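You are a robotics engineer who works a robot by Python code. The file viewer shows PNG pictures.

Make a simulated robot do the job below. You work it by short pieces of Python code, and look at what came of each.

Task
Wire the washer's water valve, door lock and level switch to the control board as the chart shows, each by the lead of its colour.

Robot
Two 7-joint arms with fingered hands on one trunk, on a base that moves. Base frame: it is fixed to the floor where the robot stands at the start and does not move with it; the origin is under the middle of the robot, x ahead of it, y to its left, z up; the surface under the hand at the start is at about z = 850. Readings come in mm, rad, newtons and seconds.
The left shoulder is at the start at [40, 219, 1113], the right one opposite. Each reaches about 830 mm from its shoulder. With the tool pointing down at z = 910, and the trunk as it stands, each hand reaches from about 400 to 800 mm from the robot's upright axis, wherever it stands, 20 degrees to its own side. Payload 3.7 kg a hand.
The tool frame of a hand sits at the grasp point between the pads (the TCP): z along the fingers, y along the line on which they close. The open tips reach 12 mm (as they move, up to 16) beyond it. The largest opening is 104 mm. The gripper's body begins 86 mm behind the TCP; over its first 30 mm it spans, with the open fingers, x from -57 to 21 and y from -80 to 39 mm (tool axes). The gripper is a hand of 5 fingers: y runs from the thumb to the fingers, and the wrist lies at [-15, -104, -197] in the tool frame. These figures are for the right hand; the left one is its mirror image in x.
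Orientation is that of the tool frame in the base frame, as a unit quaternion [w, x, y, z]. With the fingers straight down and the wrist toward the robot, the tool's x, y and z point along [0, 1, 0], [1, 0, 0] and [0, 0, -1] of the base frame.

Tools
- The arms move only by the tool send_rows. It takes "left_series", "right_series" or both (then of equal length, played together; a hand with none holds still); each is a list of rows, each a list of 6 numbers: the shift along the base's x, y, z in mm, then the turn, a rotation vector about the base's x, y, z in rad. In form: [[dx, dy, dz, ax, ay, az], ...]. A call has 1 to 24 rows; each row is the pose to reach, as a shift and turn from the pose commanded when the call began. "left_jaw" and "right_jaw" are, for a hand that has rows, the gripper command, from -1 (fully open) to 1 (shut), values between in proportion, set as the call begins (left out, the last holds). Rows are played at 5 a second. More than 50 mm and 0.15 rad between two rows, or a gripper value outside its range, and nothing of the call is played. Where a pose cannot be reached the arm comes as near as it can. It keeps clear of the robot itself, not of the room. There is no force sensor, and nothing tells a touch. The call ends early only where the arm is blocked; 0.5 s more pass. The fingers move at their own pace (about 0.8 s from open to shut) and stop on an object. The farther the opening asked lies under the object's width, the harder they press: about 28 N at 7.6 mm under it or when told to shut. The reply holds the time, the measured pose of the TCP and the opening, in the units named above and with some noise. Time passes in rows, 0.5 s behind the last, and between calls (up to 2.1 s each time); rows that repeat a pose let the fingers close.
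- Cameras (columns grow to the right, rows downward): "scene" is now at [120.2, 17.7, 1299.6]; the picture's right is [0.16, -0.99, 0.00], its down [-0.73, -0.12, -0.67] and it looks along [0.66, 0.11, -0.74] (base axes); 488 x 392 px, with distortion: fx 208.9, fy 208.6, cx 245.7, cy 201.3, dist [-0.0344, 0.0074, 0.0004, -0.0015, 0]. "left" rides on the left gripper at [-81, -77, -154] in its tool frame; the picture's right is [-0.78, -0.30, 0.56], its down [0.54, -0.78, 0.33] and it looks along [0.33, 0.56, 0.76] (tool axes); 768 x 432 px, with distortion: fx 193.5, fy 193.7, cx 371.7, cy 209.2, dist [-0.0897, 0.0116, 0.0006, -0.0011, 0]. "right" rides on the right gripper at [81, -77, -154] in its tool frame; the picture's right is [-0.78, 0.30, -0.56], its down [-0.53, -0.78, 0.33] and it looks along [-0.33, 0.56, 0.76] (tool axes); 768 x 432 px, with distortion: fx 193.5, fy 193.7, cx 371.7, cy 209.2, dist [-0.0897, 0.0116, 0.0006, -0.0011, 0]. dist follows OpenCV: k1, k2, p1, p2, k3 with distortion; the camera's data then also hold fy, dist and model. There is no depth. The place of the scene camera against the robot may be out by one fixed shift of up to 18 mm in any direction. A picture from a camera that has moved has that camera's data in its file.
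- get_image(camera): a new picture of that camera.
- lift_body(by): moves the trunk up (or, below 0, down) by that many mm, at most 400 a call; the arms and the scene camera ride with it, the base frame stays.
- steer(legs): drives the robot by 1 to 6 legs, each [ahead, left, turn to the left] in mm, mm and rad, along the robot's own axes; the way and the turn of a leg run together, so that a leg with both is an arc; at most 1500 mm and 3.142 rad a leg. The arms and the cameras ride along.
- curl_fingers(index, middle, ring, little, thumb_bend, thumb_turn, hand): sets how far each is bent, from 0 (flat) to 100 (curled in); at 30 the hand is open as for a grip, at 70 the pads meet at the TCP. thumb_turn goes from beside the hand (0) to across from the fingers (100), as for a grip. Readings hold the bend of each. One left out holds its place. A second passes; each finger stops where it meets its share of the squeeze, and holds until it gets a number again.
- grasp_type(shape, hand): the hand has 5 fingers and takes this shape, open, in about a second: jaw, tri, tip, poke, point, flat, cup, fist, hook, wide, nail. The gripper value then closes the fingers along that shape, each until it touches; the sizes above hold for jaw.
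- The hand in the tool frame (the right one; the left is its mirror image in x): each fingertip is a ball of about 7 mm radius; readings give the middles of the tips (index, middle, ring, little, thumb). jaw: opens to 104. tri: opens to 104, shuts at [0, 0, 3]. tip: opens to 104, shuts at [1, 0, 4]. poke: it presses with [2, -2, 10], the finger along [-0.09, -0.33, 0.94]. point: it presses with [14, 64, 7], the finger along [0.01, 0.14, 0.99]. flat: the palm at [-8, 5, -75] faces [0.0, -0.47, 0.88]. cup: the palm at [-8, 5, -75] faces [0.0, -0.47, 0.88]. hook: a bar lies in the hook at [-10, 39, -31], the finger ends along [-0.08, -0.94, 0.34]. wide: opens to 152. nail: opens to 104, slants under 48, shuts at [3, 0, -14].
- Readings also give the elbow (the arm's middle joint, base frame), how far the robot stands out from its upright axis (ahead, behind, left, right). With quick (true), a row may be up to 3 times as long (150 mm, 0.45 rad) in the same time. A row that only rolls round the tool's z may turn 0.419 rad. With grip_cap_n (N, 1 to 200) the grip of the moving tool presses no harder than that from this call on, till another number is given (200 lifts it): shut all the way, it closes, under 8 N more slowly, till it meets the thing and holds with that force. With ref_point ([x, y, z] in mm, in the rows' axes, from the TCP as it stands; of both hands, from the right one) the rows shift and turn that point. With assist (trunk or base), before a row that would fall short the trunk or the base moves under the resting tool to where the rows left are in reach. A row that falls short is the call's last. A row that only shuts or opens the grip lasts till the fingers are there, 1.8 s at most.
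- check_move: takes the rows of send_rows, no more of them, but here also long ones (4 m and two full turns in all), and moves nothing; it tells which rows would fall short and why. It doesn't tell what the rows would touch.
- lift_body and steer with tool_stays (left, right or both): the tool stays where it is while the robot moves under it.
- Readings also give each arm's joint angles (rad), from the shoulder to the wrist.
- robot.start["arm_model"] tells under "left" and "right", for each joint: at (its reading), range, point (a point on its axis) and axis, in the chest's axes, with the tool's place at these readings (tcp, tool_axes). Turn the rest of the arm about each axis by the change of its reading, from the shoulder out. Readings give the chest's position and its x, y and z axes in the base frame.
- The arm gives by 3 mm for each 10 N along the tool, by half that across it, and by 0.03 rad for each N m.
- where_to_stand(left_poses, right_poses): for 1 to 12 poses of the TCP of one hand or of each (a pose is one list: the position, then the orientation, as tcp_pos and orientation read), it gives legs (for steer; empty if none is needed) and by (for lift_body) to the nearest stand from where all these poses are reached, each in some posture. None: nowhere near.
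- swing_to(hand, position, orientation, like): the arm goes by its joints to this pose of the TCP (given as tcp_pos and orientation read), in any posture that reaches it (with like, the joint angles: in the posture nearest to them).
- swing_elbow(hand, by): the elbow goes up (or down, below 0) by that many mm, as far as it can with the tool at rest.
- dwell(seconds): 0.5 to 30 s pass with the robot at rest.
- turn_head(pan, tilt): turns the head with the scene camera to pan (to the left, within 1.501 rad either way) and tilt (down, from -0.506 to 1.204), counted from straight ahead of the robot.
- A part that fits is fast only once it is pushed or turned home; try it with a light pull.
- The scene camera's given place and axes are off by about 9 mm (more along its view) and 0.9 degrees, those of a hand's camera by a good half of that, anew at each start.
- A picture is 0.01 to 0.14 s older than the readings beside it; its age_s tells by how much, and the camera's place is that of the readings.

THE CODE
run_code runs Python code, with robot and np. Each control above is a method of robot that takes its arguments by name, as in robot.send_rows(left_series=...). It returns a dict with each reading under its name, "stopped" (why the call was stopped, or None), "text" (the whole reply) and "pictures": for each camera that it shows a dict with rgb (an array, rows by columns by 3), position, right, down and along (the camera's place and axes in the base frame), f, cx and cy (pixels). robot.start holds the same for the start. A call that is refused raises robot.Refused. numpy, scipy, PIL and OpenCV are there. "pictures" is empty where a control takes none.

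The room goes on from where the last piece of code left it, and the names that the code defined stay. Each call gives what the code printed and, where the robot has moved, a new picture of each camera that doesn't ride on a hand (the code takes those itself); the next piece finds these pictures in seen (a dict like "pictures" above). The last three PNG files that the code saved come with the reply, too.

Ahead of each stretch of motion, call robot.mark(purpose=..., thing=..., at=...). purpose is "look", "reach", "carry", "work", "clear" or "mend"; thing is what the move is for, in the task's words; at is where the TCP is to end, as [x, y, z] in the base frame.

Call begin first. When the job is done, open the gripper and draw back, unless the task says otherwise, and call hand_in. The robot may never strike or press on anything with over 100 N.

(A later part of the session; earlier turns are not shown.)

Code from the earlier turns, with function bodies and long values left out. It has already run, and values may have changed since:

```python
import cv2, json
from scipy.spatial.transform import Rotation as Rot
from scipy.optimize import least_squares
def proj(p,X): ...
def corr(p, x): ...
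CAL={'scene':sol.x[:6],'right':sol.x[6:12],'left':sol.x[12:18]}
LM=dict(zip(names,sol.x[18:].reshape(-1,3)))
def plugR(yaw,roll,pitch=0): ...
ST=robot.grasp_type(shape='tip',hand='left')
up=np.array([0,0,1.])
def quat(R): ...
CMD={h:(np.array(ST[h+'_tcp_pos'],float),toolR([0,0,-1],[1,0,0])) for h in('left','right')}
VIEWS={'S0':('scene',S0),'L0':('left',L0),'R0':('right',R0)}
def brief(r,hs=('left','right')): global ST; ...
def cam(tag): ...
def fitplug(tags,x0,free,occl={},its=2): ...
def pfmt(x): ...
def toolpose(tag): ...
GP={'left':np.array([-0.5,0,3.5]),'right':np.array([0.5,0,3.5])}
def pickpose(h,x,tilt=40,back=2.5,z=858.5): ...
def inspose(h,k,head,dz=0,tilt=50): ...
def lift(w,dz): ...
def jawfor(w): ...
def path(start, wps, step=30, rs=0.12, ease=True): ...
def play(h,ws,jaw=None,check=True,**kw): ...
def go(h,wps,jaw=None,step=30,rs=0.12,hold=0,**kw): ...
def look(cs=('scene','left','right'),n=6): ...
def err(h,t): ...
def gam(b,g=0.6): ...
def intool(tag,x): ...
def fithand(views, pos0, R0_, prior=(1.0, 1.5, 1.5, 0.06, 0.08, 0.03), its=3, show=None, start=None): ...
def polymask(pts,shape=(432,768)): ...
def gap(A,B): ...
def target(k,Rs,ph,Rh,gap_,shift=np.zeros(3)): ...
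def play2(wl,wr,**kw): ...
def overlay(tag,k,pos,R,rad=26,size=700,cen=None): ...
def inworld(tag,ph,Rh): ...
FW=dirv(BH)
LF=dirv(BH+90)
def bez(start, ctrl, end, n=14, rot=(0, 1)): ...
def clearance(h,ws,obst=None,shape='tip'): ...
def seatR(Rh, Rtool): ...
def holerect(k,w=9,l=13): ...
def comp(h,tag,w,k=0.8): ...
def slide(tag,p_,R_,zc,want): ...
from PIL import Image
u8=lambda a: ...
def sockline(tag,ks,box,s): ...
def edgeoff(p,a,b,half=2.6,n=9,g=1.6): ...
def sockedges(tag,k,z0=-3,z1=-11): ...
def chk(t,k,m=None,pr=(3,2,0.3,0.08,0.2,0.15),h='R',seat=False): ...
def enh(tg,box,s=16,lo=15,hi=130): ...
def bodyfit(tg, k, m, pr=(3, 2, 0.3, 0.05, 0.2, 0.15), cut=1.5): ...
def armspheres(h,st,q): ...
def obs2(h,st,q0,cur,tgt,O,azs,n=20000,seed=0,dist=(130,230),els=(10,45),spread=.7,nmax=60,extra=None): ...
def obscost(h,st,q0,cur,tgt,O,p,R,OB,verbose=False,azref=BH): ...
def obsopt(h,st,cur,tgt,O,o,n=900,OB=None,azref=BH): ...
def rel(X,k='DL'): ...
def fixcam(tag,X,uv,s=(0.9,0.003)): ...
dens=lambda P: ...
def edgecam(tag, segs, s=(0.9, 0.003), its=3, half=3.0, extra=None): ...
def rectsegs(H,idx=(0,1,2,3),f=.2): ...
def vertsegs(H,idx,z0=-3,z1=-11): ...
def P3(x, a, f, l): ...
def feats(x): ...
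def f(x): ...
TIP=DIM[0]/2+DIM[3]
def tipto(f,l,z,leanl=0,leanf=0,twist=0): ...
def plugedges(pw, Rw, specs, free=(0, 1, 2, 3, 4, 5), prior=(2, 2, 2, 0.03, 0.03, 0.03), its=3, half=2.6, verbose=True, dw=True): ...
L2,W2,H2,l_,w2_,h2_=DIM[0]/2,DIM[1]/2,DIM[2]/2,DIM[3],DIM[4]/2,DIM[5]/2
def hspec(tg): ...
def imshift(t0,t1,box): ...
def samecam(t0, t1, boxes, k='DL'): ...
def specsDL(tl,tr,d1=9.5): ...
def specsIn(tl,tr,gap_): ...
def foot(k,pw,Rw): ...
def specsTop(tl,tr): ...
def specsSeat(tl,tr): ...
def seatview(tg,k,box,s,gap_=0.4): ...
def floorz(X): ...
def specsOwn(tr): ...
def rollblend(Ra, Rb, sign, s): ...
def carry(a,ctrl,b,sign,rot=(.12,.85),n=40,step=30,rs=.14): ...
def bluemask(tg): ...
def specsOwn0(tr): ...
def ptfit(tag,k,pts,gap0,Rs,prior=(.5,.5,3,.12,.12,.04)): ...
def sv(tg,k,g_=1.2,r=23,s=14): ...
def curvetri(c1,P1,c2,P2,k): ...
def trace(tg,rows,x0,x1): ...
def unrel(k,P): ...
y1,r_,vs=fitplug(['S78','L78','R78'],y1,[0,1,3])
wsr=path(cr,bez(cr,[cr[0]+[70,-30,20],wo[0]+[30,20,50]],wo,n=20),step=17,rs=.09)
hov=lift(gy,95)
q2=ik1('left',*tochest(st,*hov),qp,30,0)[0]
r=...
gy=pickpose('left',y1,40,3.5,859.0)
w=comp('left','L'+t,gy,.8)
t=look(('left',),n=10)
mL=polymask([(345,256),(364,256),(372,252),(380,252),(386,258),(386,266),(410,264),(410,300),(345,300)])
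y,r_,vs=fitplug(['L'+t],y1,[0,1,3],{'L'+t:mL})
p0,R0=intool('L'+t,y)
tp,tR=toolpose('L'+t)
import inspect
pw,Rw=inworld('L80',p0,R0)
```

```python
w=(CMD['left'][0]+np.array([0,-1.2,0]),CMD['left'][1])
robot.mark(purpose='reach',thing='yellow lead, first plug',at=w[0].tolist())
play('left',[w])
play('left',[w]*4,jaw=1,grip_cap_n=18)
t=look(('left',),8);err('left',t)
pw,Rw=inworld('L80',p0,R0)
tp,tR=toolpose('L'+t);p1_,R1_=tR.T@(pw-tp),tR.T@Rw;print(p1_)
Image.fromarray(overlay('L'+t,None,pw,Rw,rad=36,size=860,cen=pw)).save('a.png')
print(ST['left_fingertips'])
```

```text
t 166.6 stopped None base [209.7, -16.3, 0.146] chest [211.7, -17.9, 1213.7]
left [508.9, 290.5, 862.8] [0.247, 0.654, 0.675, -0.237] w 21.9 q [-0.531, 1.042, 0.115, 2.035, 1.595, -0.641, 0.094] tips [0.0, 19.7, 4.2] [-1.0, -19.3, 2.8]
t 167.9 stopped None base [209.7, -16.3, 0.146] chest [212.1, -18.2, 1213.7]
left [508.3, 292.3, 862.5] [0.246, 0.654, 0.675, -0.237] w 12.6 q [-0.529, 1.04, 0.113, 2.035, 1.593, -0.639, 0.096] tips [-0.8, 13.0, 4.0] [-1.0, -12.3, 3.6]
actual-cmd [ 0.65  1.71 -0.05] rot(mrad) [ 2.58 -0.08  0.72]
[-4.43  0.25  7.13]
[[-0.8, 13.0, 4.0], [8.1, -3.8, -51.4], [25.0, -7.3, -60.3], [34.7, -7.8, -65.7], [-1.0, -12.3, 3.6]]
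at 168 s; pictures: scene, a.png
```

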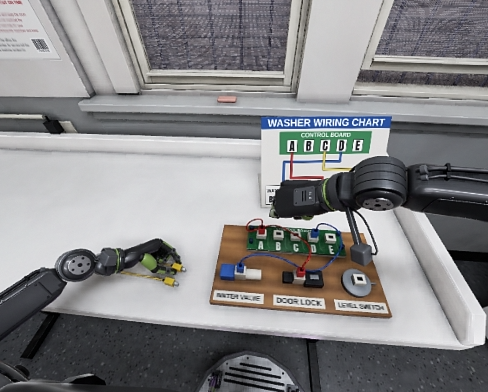

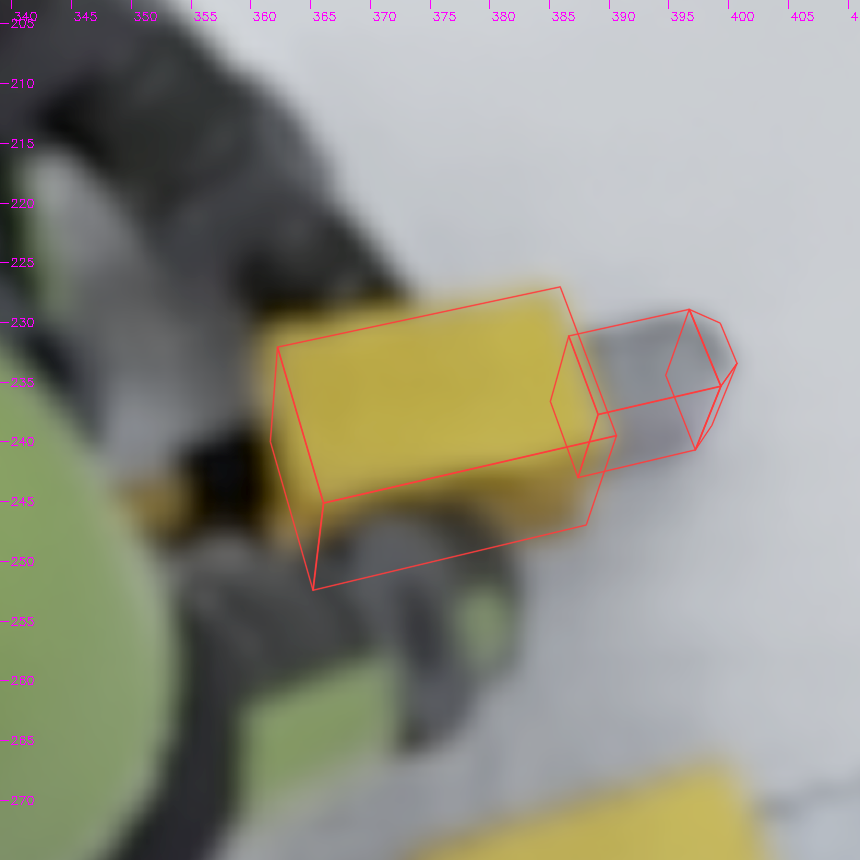

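```python
tg='L81'
mL=polymask([(364,262),(365,249),(368,245.5),(374,244),(380,246),(383.5,251),(384,262)])|polymask([(340,215),(374,215),(375,228.3),(361,230.5),(340,232)])|polymask([(345,236),(361,236),(362,256),(345,256)])
sh=[]
pw,Rw=inworld('L80',p0,R0)
pf,Rf=fithand([(cam(tg),0.85,mL)],pw,Rw,prior=(2,2,.5,.04,.05,.08),show=sh)
tp,tR=toolpose(tg);ph,Rh=tR.T@(pf-tp),tR.T@Rf;print('ph',ph,np.round(Rh,3),pf)
Image.fromarray(np.hstack([sh[0],overlay(tg,None,pf,Rf,rad=30,size=880,cen=pf)[:880]])).save('a.png')
gy=CMD['left']
w0=inspose('left','C',-90);Rs=seatR(Rh,w0[1]);hC=target('C',Rs,ph,Rh,9);print(hC[0],np.round(hC[1],2),np.degrees(np.linalg.norm(Rot.from_matrix(hC[1]@w0[1].T).as_rotvec())))
wsl=carry(gy,[gy[0]+[0,0,150],[560,200,1090],hC[0]+[0,0,130]],hC,1,rot=(.05,.8));print(len(wsl))
print(np.round([w[0] for w in wsl]));print(clearance('left',wsl))
print(np.round([w[0] for w in wsr]))
```

```text
shift [-0.27  0.35  0.61] rot deg [ 1.55 -3.33 -3.86] sd [0.18 0.25 0.45] [0.92 1.07 0.75] rms 0.52
ph [-4.61  0.61  6.49] [[-0.8  -0.09 -0.59]
 [-0.1   0.99 -0.02]
 [ 0.59  0.04 -0.8 ]] [509.38 284.12 858.91]
[687.31 -10.04 943.45] [[ 0.22 -0.97  0.14]
 [-0.56 -0.24 -0.79]
 [ 0.8   0.09 -0.59]] 6.513737222563316
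27
[[ 508.  290.  876.]
 [ 510.  287.  904.]
 [ 513.  282.  928.]
 [ 516.  275.  947.]
 [ 521.  268.  963.]
 [ 526.  260.  977.]
 [ 531.  251.  989.]
 [ 536.  242.  999.]
 [ 542.  232. 1009.]
 [ 549.  221. 1017.]
 [ 555.  210. 1024.]
 [ 562.  199. 1030.]
 [ 569.  187. 1035.]
 [ 577.  174. 1040.]
 [ 585.  161. 1043.]
 [ 593.  147. 1045.]
 [ 601.  133. 1047.]
 [ 610.  118. 1047.]
 [ 619.  103. 1046.]
 [ 629.   87. 1044.]
 [ 639.   70. 1040.]
 [ 650.   52. 1033.]
 [ 662.   32. 1022.]
 [ 674.   13. 1005.]
 [ 683.   -2.  981.]
 [ 687.   -9.  954.]
 [ 687.  -10.  943.]]
[(15, 162), (43, 154), (66, 148), (83, 142), (98, 138), (111, 135), (122, 132), (131, 129), (140, 125), (147, 121), (154, 117), (159, 113), (149, 109), (153, 106), (157, 102), (160, 95), (162, 85), (127, 76), (127, 69), (126, 65), (123, 66), (118, 68), (108, 73), (91, 67), (68, 43), (40, 19), (30, 11)]
[[ 650.   20. 1029.]
 [ 663.   11. 1032.]
 [ 675.    0. 1035.]
 [ 686.  -11. 1037.]
 [ 694.  -23. 1039.]
 [ 702.  -34. 1040.]
 [ 709.  -46. 1041.]
 [ 715.  -57. 1041.]
 [ 720.  -69. 1041.]
 [ 724.  -80. 1040.]
 [ 728.  -92. 1039.]
 [ 732. -103. 1038.]
 [ 734. -114. 1036.]
 [ 736. -125. 1033.]
 [ 737. -136. 1029.]
 [ 737. -146. 1024.]
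 [ 735. -156. 1017.]
 [ 730. -165. 1007.]
 [ 728. -168. 1002.]]
at 168 s; pictures: a.png
```

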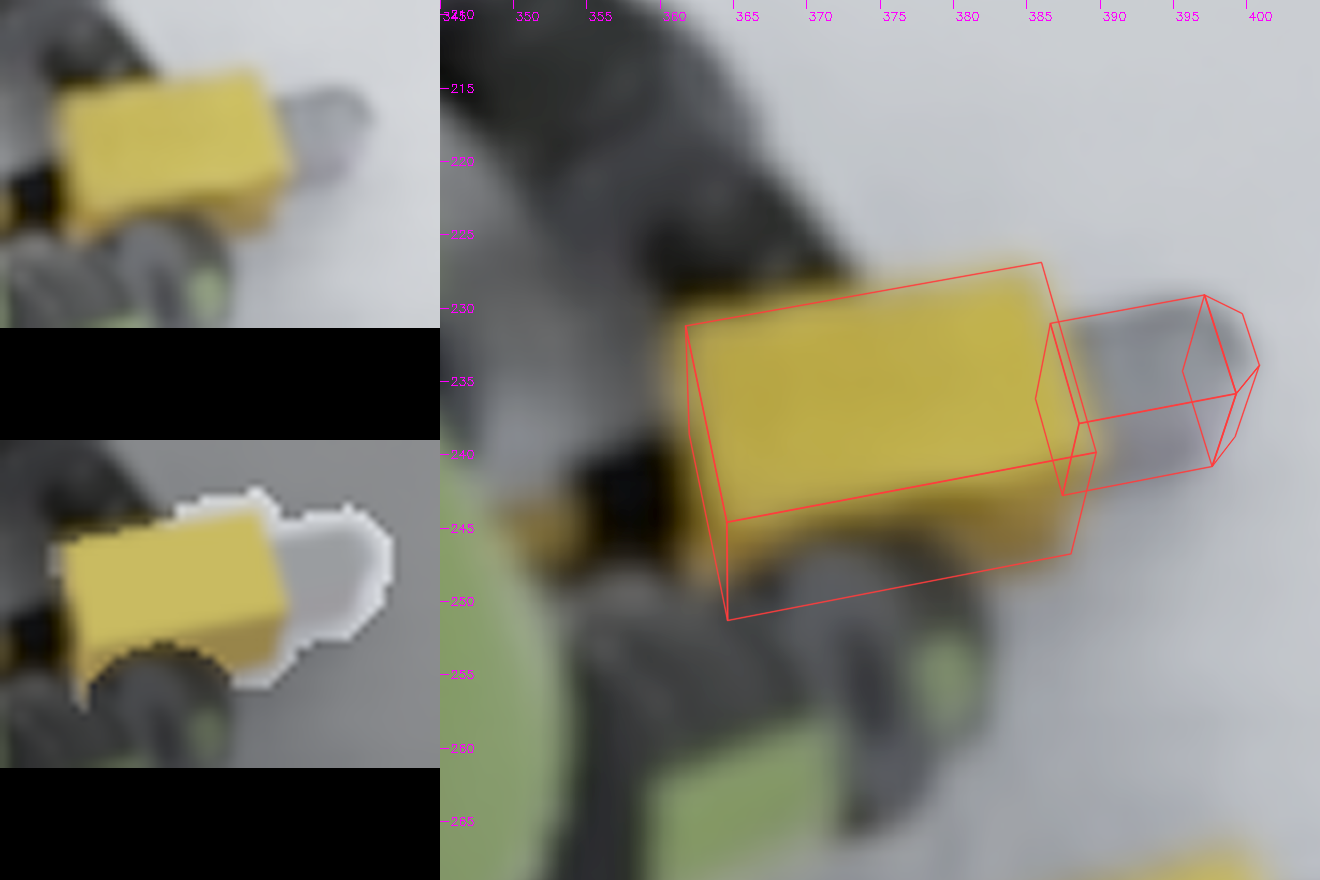

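```python
robot.mark(purpose='carry',thing='yellow lead, first plug to socket C',at=hC[0].tolist())
play2(wsl[:19],wsr[:19])
t=look(n=6);err('left',t);err('right',t)
pw,Rw=inworld('L'+t,ph,Rh)
Image.fromarray(overlay('L'+t,None,pw,Rw,rad=36,size=860,cen=pw)).save('a.png')
Image.fromarray(cv2.resize(gam(np.clip(VIEWS['S'+t][1]['rgb'],0,255)),None,fx=2.4,fy=2.4,interpolation=cv2.INTER_CUBIC)).save('b.png')
Image.fromarray(cv2.resize(gam(np.clip(VIEWS['R'+t][1]['rgb'],0,255)),None,fx=1.7,fy=1.7,interpolation=cv2.INTER_CUBIC)).save('c.png')
```

```text
t 173.0 stopped None base [209.7, -16.3, 0.146] chest [213.4, -19.6, 1211.6]
left [619.2, 103.3, 1045.9] [0.374, 0.843, -0.323, 0.212] w 12.3 q [0.745, 0.37, -0.367, 1.473, 2.042, -1.799, -1.773] tips [-0.8, 13.0, 4.0] [-1.4, -12.8, 3.1]
right [729.4, -170.7, 1003.4] [0.524, 0.486, 0.667, 0.21] w 28.9 q [0.616, 0.981, -1.342, 2.213, -0.995, -1.333, 1.25] tips [0.7, 21.8, 3.9] [-0.4, -22.7, 3.1]
actual-cmd [ 0.26  1.21 -1.17] rot(mrad) [0.67 3.2  1.69]
actual-cmd [ 1.47 -1.93  1.48] rot(mrad) [-0.02 -1.75  2.76]
at 173 s; pictures: scene, a.png, b.png, c.png
```

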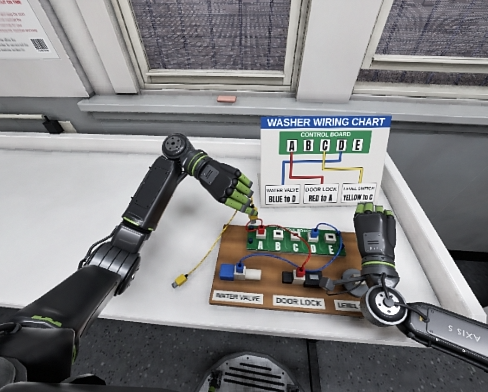

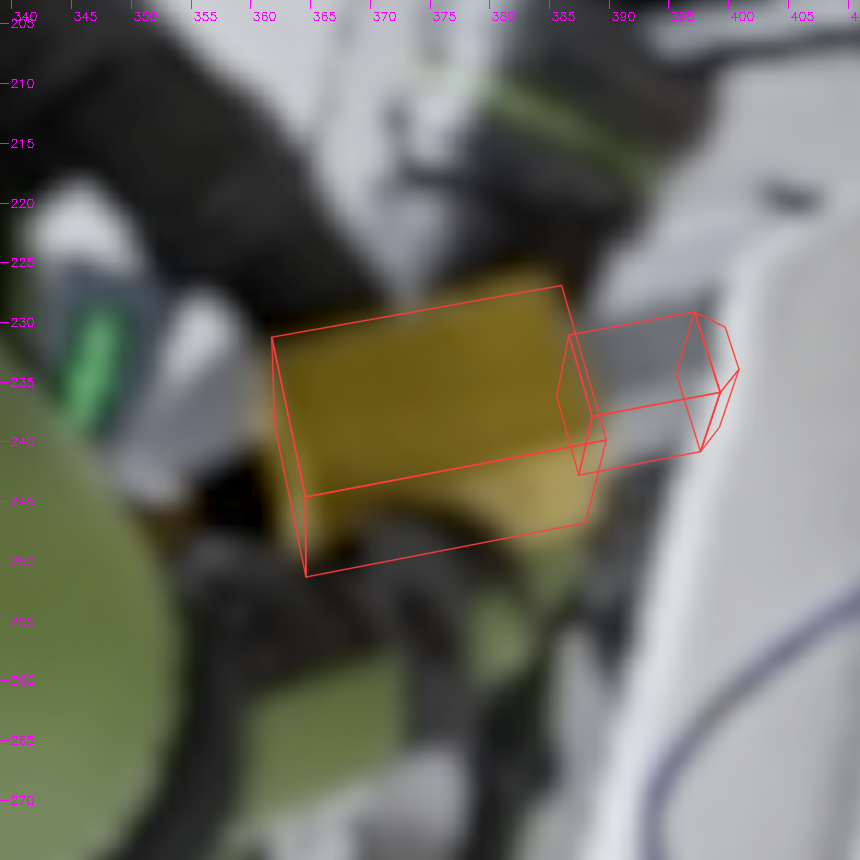

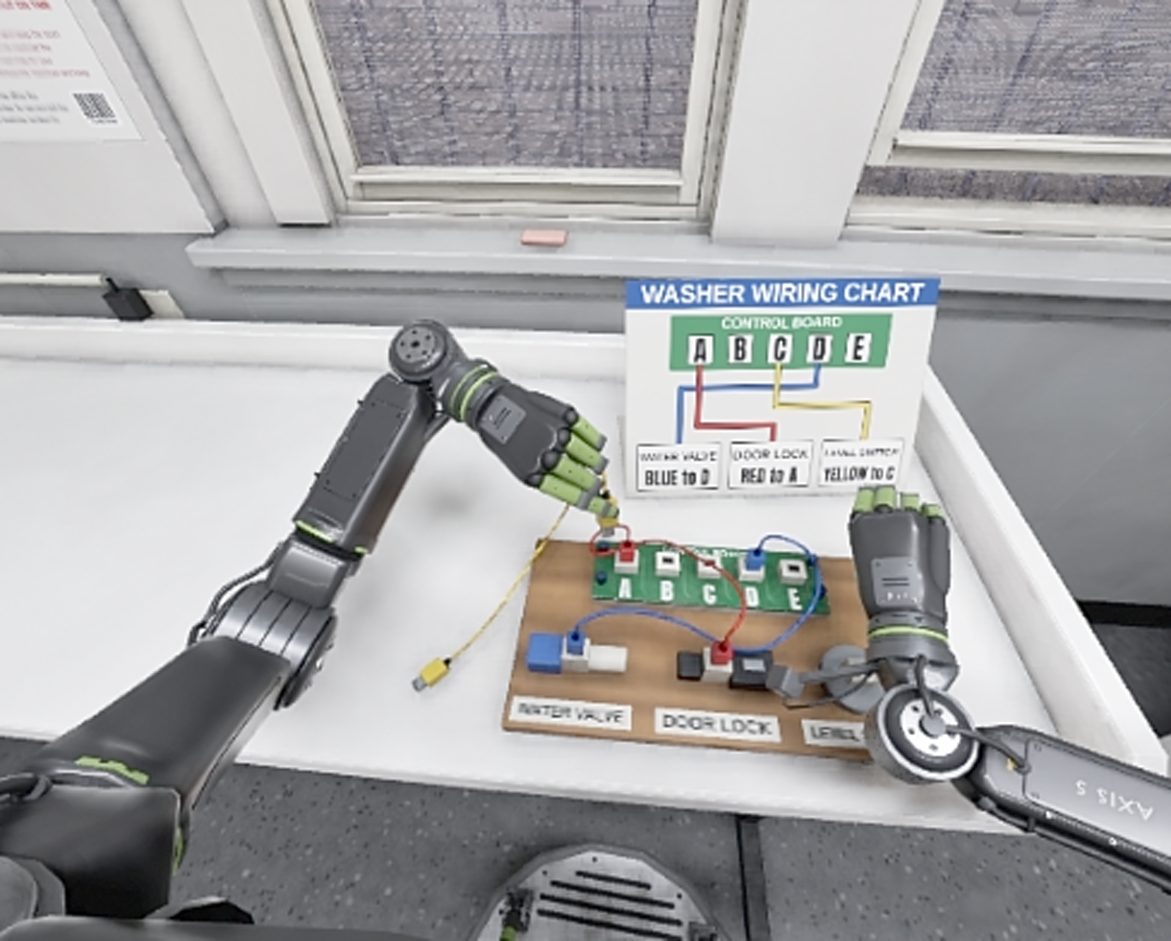

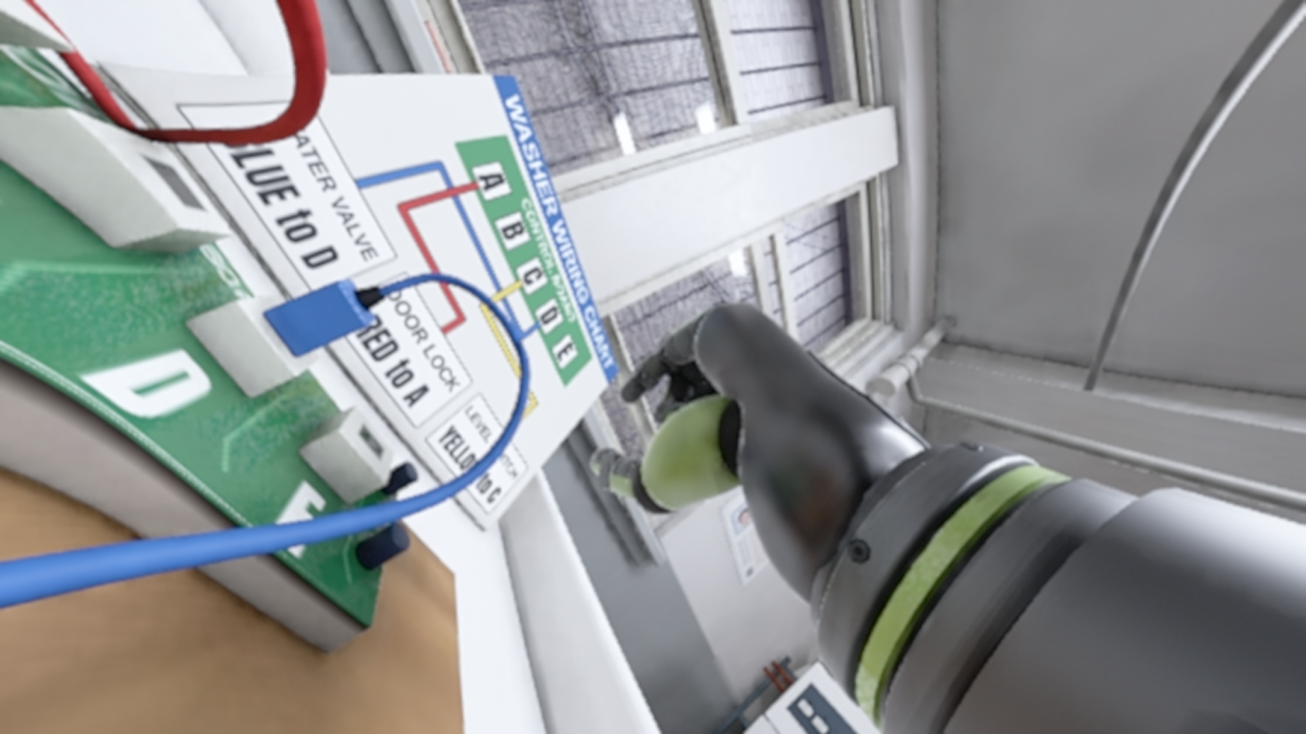

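```python
hC=target('C',Rs,ph,Rh,8)
cur=CMD['left']
ws=path(cur,bez(cur,[[655,45,1042],hC[0]+[0,0,75]],hC,n=24),step=26,rs=.12);print(len(ws),clearance('left',ws))
play('left',ws)
t=look(n=8);err('left',t);err('right',t)
pw,Rw=inworld('L'+t,ph,Rh);foot('C',pw,Rw)
Image.fromarray(np.hstack([overlay('L'+t,'C',pw,Rw,rad=36,size=760,cen=LM['C']+15*up)[:758],overlay('R'+t,'C',pw,Rw,rad=55,size=760,cen=LM['C']+15*up)[:758]])).save('a.png')
Image.fromarray(cv2.resize(gam(np.clip(VIEWS['S'+t][1]['rgb'],0,255)),None,fx=2.4,fy=2.4,interpolation=cv2.INTER_CUBIC)).save('b.png')
Image.fromarray(np.vstack([gam(np.clip(VIEWS[c+t][1]['rgb'],0,255)) for c in 'LR'])).save('c.png')
```

```text
9 [(126, 66), (123, 65), (118, 65), (110, 69), (98, 69), (81, 58), (60, 37), (37, 17), (29, 10)]
t 175.5 stopped None base [209.7, -16.3, 0.146] chest [214.8, -20.0, 1213.6]
left [688.1, -11.4, 942.1] [0.308, 0.717, -0.532, 0.327] w 11.7 q [1.016, 0.119, -0.881, 0.904, 1.915, -1.717, -2.642] tips [-0.8, 13.0, 4.0] [-1.0, -13.5, 3.1]
actual-cmd [-0.02 -0.85 -2.72] rot(mrad) [2.65 2.78 2.51]
actual-cmd [ 1.29 -2.23  1.1 ] rot(mrad) [ 0.58 -1.54  2.88]
tip: fwd -0.27 left -0.72 up 5.28 | axis lean fwd -0.1 left 0.2 deg | twist 0.1
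foot fwd -0.2 left -0.8 gap 18.4
at 175 s; pictures: scene, a.png, b.png, c.png
```

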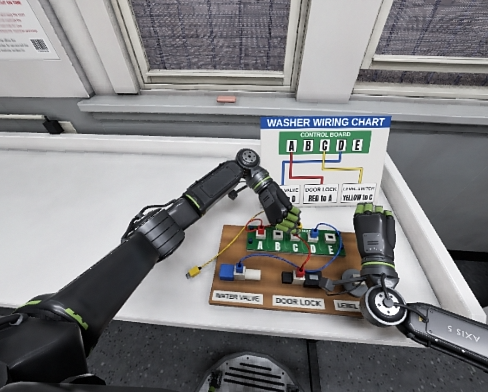

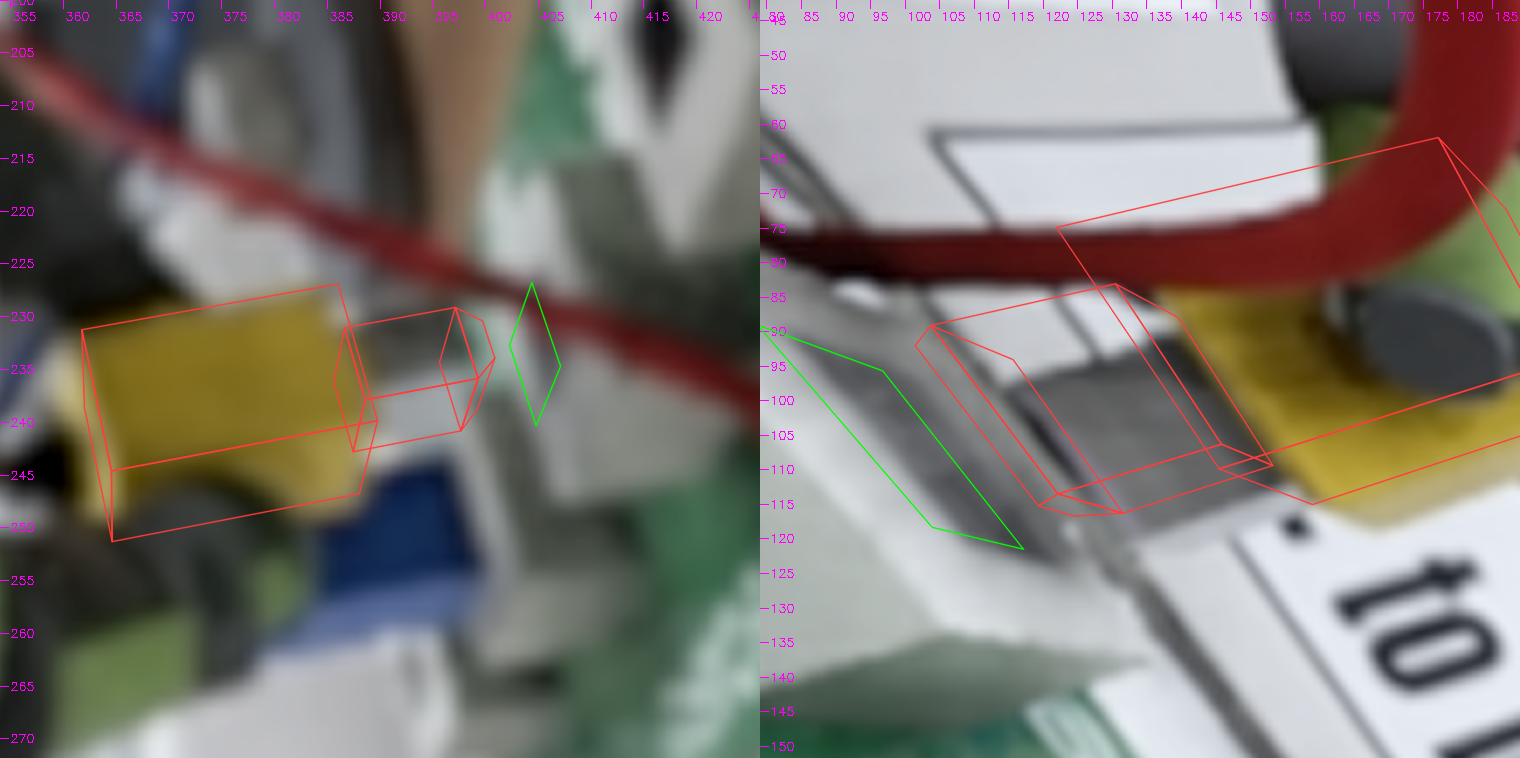

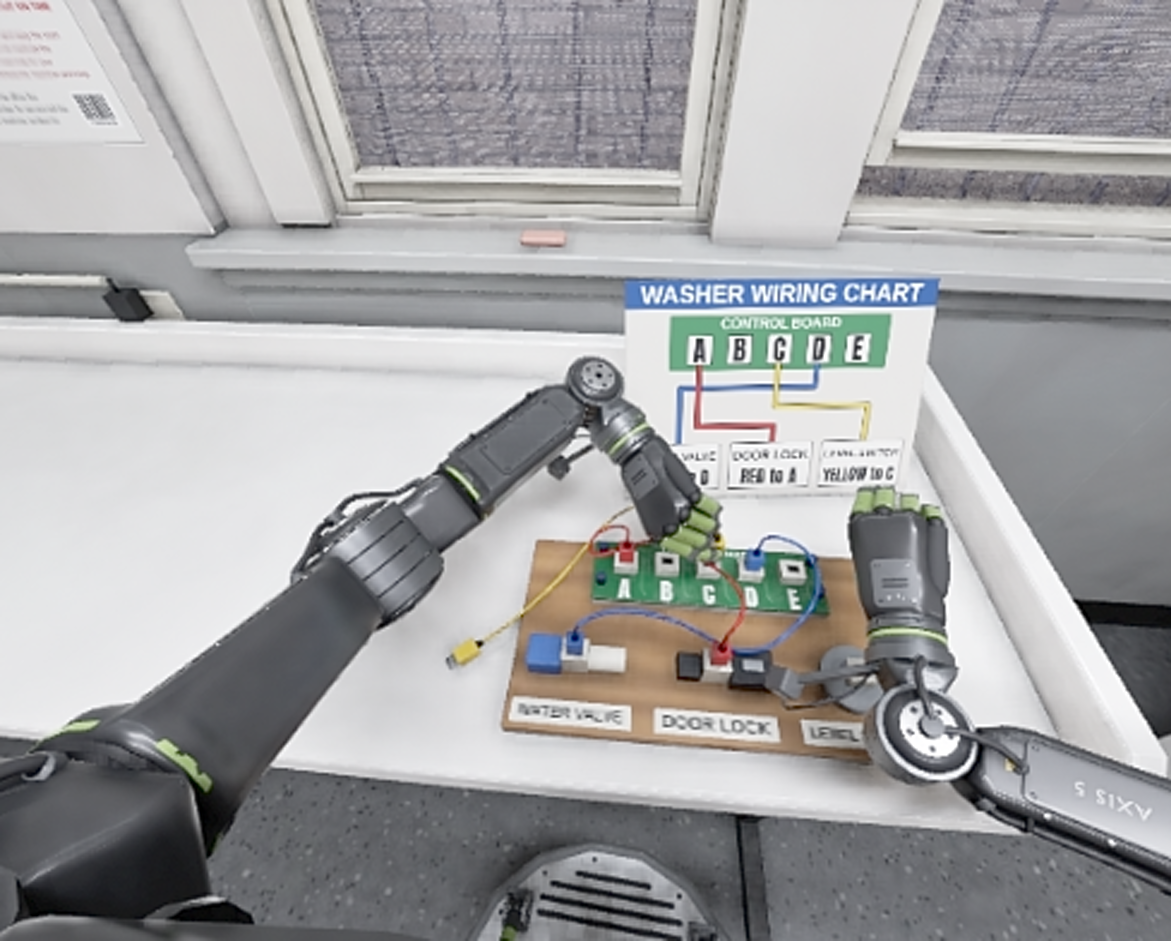

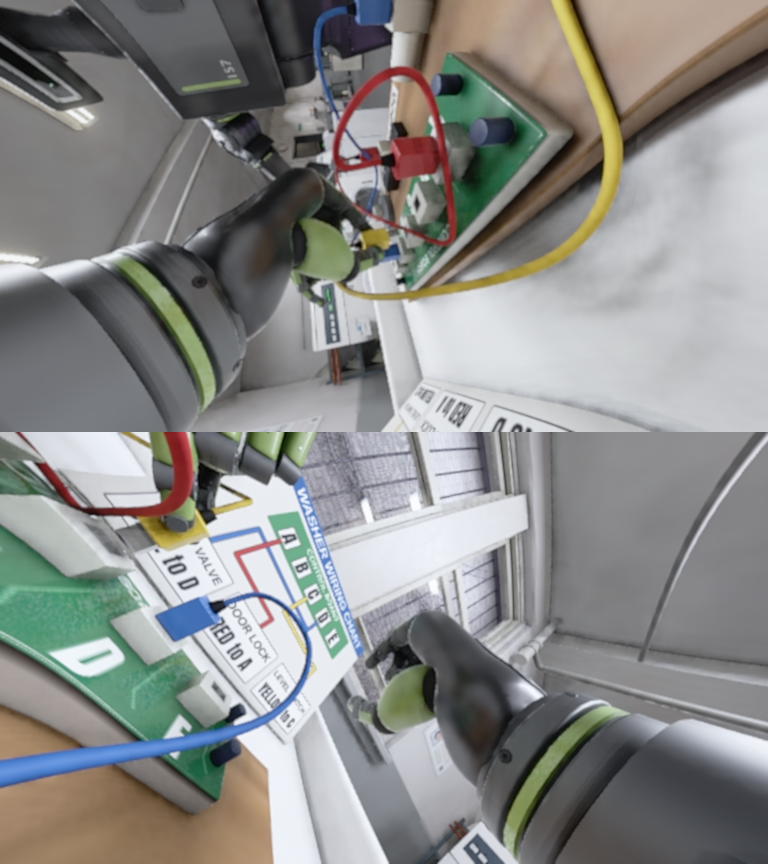

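```python
tR_='R'+t;tL_='L'+t;print(t)
Image.fromarray(sockline(tR_,['C','D','E'],(0,40,260,310),4.2)).save('a.png')
Image.fromarray(sockline(tL_,['B','C','D'],(370,175,450,280),10)).save('b.png')
print(cam(tR_)['position']-LM['C'],rel(cam(tR_)['position'],'C'),rel(cam(tL_)['position'],'C'))
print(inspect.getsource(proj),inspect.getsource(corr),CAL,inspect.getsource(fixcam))
```

```text
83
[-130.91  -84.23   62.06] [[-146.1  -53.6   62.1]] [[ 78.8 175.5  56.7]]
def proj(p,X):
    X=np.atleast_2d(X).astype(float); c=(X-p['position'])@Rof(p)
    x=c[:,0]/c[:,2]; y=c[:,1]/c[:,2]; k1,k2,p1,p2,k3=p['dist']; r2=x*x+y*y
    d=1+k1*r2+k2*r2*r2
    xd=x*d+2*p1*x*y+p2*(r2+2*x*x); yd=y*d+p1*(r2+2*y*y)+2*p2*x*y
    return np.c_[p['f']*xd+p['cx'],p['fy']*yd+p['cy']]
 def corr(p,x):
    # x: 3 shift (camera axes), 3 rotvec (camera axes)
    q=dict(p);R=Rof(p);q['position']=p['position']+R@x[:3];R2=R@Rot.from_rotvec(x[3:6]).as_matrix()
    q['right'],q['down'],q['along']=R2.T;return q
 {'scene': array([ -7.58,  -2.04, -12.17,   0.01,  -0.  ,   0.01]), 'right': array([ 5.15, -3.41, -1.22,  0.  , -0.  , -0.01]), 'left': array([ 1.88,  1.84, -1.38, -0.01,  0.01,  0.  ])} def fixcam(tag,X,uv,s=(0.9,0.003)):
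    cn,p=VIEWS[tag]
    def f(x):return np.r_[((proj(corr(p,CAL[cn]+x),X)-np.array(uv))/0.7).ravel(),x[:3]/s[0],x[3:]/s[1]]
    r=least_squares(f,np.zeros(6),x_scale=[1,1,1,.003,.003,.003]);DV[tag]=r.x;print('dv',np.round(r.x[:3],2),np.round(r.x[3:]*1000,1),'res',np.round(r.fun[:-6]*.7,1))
at 175 s; pictures: a.png, b.png
```

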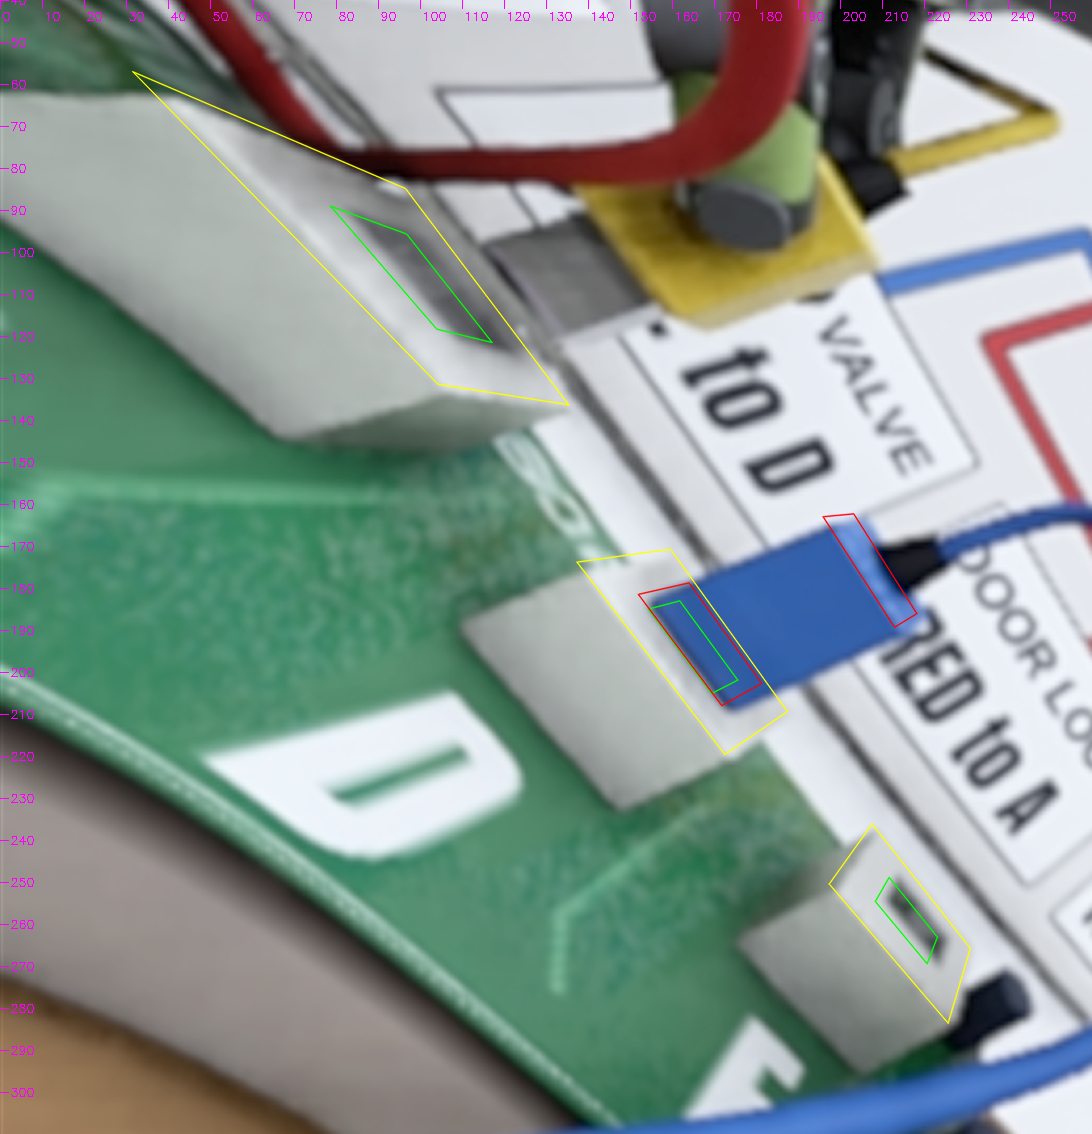

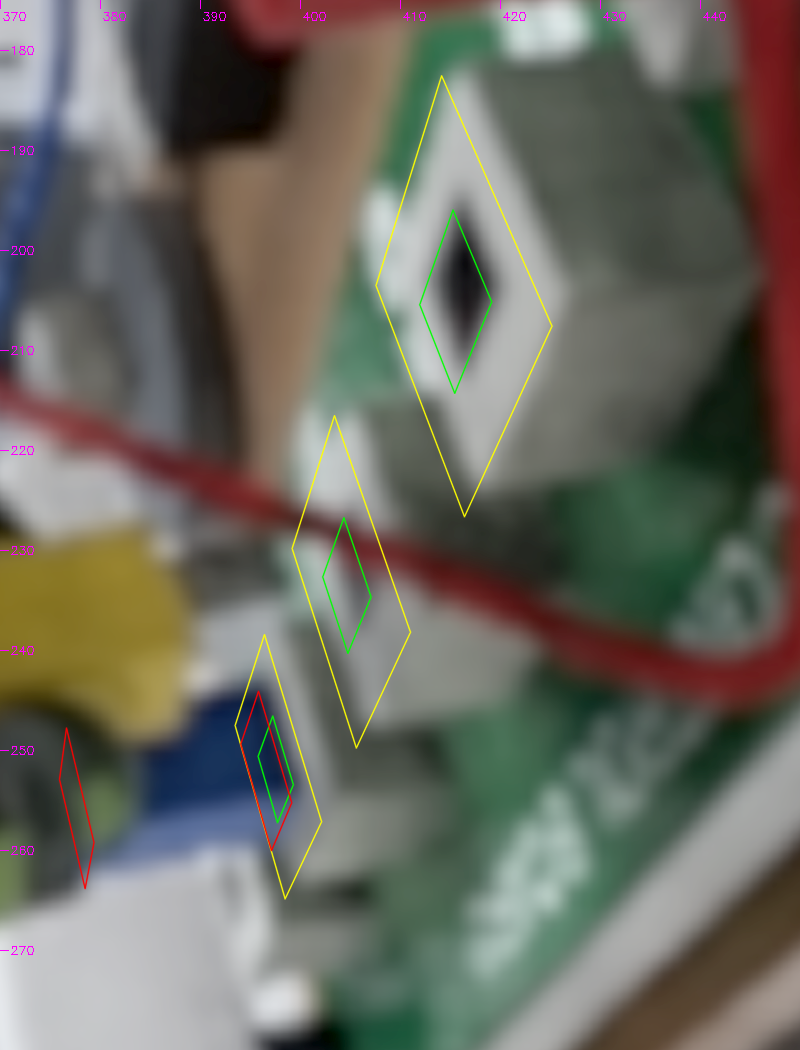

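```python
HCk=holerect('C');TC=holerect('C',24,28);print(proj(cam(tR_),HCk),proj(cam(tR_),TC))
fixcam(tR_,[HCk[1],HCk[2],TC[1],TC[2],LM['E']],[(122,124),(108,120.5),(138,138.5),(107,133.5),(218,259.5)],s=(1.5,.004))
TD=holerect('D',24,28);TE=holerect('E',24,28)
edgecam(tR_,rectsegs(HCk,(0,1,2))+rectsegs(TC,(1,2))+vertsegs(TC,(1,2,3))+vertsegs(TD,(2,3))+vertsegs(TE,(2,))+rectsegs(TE,(2,))+rectsegs(TD,(2,)),s=(1.5,.004))
fixcam(tL_,[LM['B']],[(416.4,202.8)],s=(1.2,.003))
TB=holerect('B',24,28);print(proj(cam(tL_),TB),proj(cam(tL_),TC))
Image.fromarray(sockline(tR_,['C'],(20,50,220,170),7)).save('a.png')
Image.fromarray(sockline(tL_,['B','C','D'],(370,175,450,280),10)).save('b.png')
```

```text
[[ 96.69  95.6 ]
 [117.06 121.43]
 [103.85 118.26]
 [ 78.56  88.97]] [[ 96.47  84.78]
 [135.3  136.28]
 [104.18 131.38]
 [ 31.5   56.97]]
dv [-0.26 -0.52 -0.76] [ 1.4 -2.6  0.4] res [-1.5 -0.4 -0.1  0.2  0.2 -0.4  1.2  0.2 -0.1  0.2]
R83 dv [ 0.86 -1.   -0.57] [ 0.6 -5.9 -3.6] res px [ 1.6  0.3 -0.7 -0.2  1.7 -0.7 -0.6  0.5 -0.2  0.5  0.1 -0.   0.3] str [0.06 0.24 0.23 0.23 0.14 0.18 0.24 0.14 0.26 0.22 0.11 0.21 0.19]
dv [-0.59  1.45  0.17] [-1.4 -0.6  0.3] res [-0.2  0.4]
[[426.15 205.23]
 [417.27 224.62]
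 [408.36 201.59]
 [415.02 180.35]] [[411.8  236.35]
 [406.31 248.11]
 [399.84 228.23]
 [404.13 214.77]]
at 175 s; pictures: a.png, b.png
```

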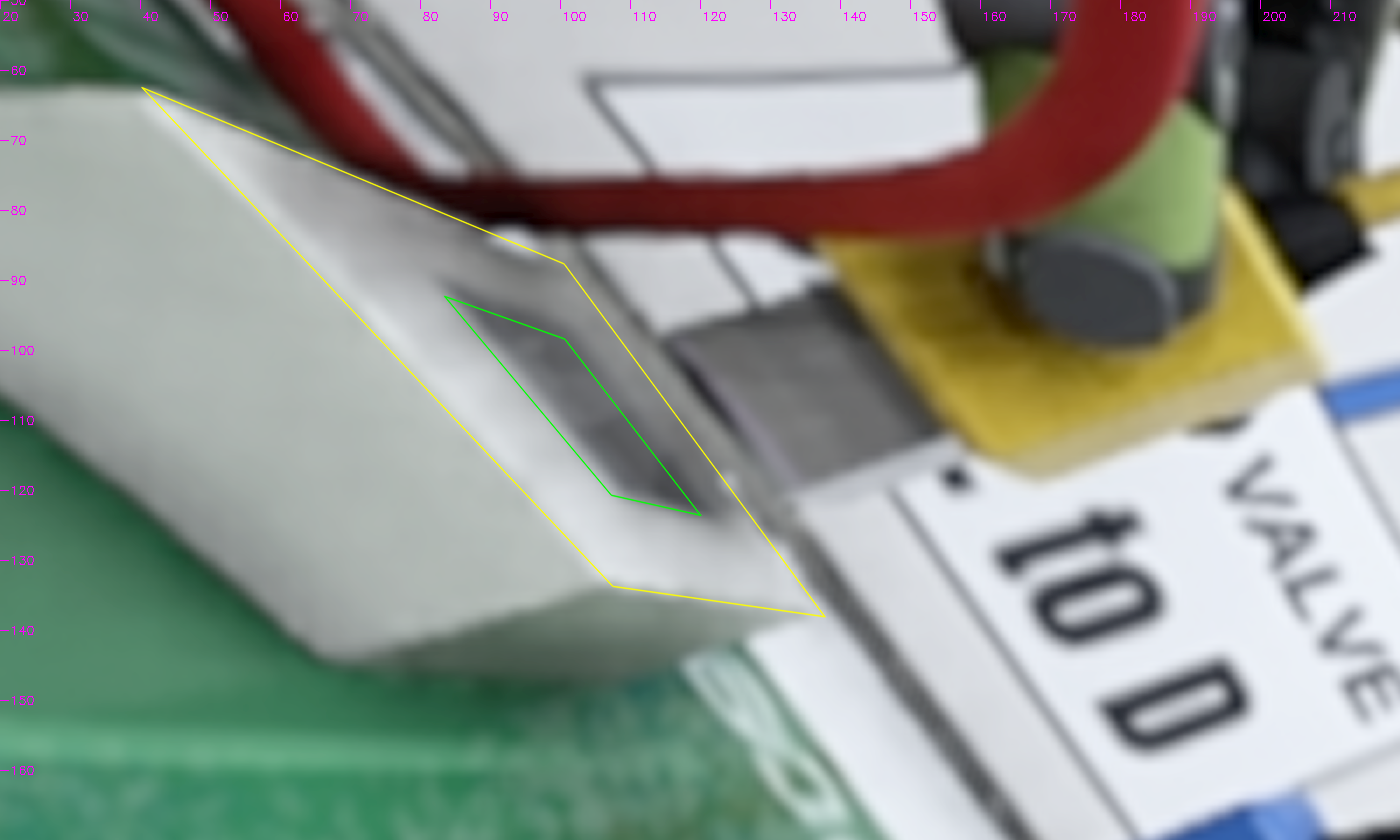

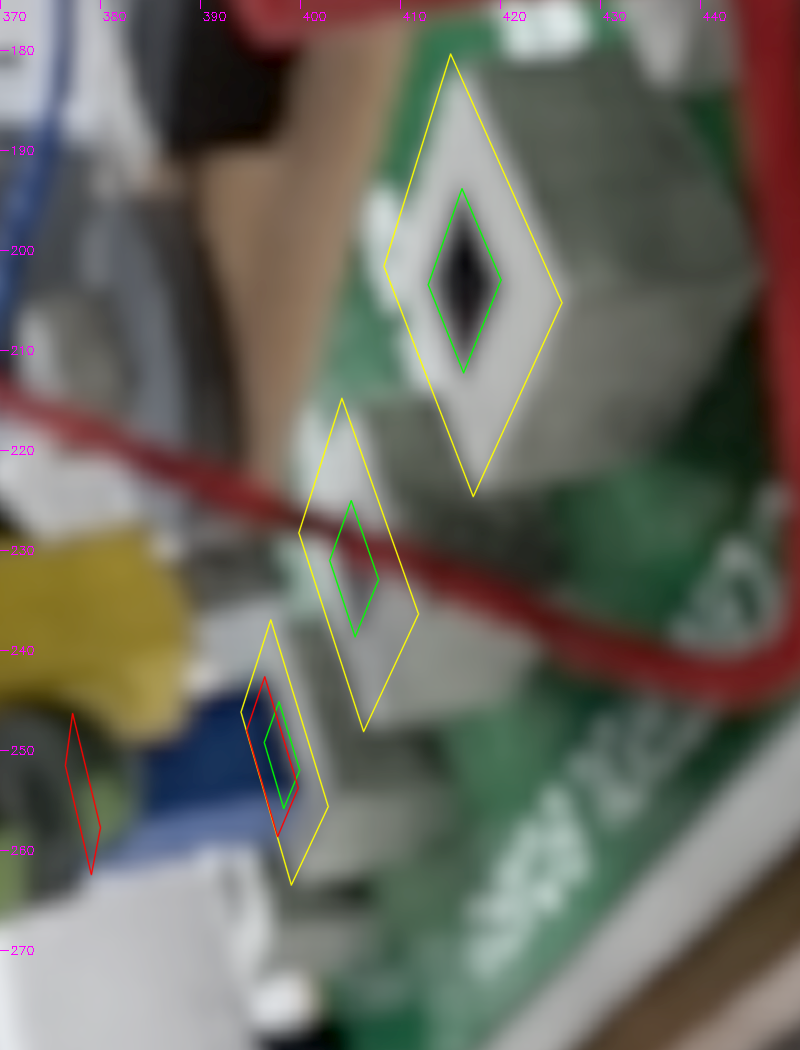

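```python
print(L2,W2,H2,w2_,h2_);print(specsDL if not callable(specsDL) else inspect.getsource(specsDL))
def ptfit2(pts,pw,Rw,prior=(3,3,3,.08,.08,.08),sig=.6):
    sy=np.sign(Rw[:,1]@FW);sz=np.sign(Rw[:,2]@LF);cs={tg:cam(tg) for tg,_,_ in pts};tip=pw+Rw[:,0]*TIP
    def pose(x):
        R=Rot.from_rotvec(x[3]*FW+x[4]*LF+x[5]*up).as_matrix()@Rw;return tip+x[0]*FW+x[1]*LF+x[2]*up-R[:,0]*TIP,R
    def f(x):
        p,R=pose(x);return np.r_[np.concatenate([proj(cs[tg],p+R@(np.array(v)*[1,sy,sz]))[0]-uv for tg,v,uv in pts])/sig,x/prior]
    s=least_squares(f,np.zeros(6),x_scale=[1,1,1,.05,.05,.05]);print('res',np.round(s.fun[:-6]*sig,1));return pose(s.x)
pw,Rw=inworld(tL_,ph,Rh)
pts=[(tR_,(L2,-W2,-H2),(160,114.5)),(tR_,(L2,W2,-H2),(169,118.7)),(tR_,(-L2,W2,-H2),(209,104)),(tR_,(-L2,-W2,-H2),(206,100)),
 (tL_,(L2,-W2,H2),(384.3,226.3)),(tL_,(L2,W2,H2),(389.3,239.5)),(tL_,(L2,W2,-H2),(387.5,247.5)),(tL_,(-L2,W2,H2),(364,244.5))]
pw,Rw=ptfit2(pts,pw,Rw);foot('C',pw,Rw)
def two(tl,tr,k,pw,Rw,rl=30,rr=55,z=15):
    Image.fromarray(np.hstack([overlay(tl,k,pw,Rw,rad=rl,size=780,cen=LM[k]+z*up)[:778],overlay(tr,k,pw,Rw,rad=rr,size=780,cen=LM[k]+z*up)[:778]])).save('a.png')
two(tL_,tR_,'C',pw,Rw,30,68,20)
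```

```text
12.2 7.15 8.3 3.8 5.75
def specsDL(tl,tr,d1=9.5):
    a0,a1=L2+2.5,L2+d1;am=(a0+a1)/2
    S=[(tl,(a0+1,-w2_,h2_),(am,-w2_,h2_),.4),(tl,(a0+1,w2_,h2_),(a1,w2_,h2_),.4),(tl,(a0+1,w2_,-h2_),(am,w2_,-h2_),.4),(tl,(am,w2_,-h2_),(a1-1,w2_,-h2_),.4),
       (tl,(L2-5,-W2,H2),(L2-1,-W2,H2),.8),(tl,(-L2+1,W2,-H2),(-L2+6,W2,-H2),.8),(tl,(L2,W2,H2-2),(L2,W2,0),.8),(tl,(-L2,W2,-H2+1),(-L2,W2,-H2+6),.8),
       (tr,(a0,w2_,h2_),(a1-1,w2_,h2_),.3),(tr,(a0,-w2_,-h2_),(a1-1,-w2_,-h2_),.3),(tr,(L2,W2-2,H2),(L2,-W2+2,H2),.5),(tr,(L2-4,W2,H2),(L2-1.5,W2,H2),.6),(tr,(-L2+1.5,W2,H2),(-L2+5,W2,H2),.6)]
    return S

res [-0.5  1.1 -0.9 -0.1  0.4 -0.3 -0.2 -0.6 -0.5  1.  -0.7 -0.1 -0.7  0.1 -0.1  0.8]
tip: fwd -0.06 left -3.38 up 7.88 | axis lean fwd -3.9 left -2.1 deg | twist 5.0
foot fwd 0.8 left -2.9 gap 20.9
at 175 s; pictures: a.png
```

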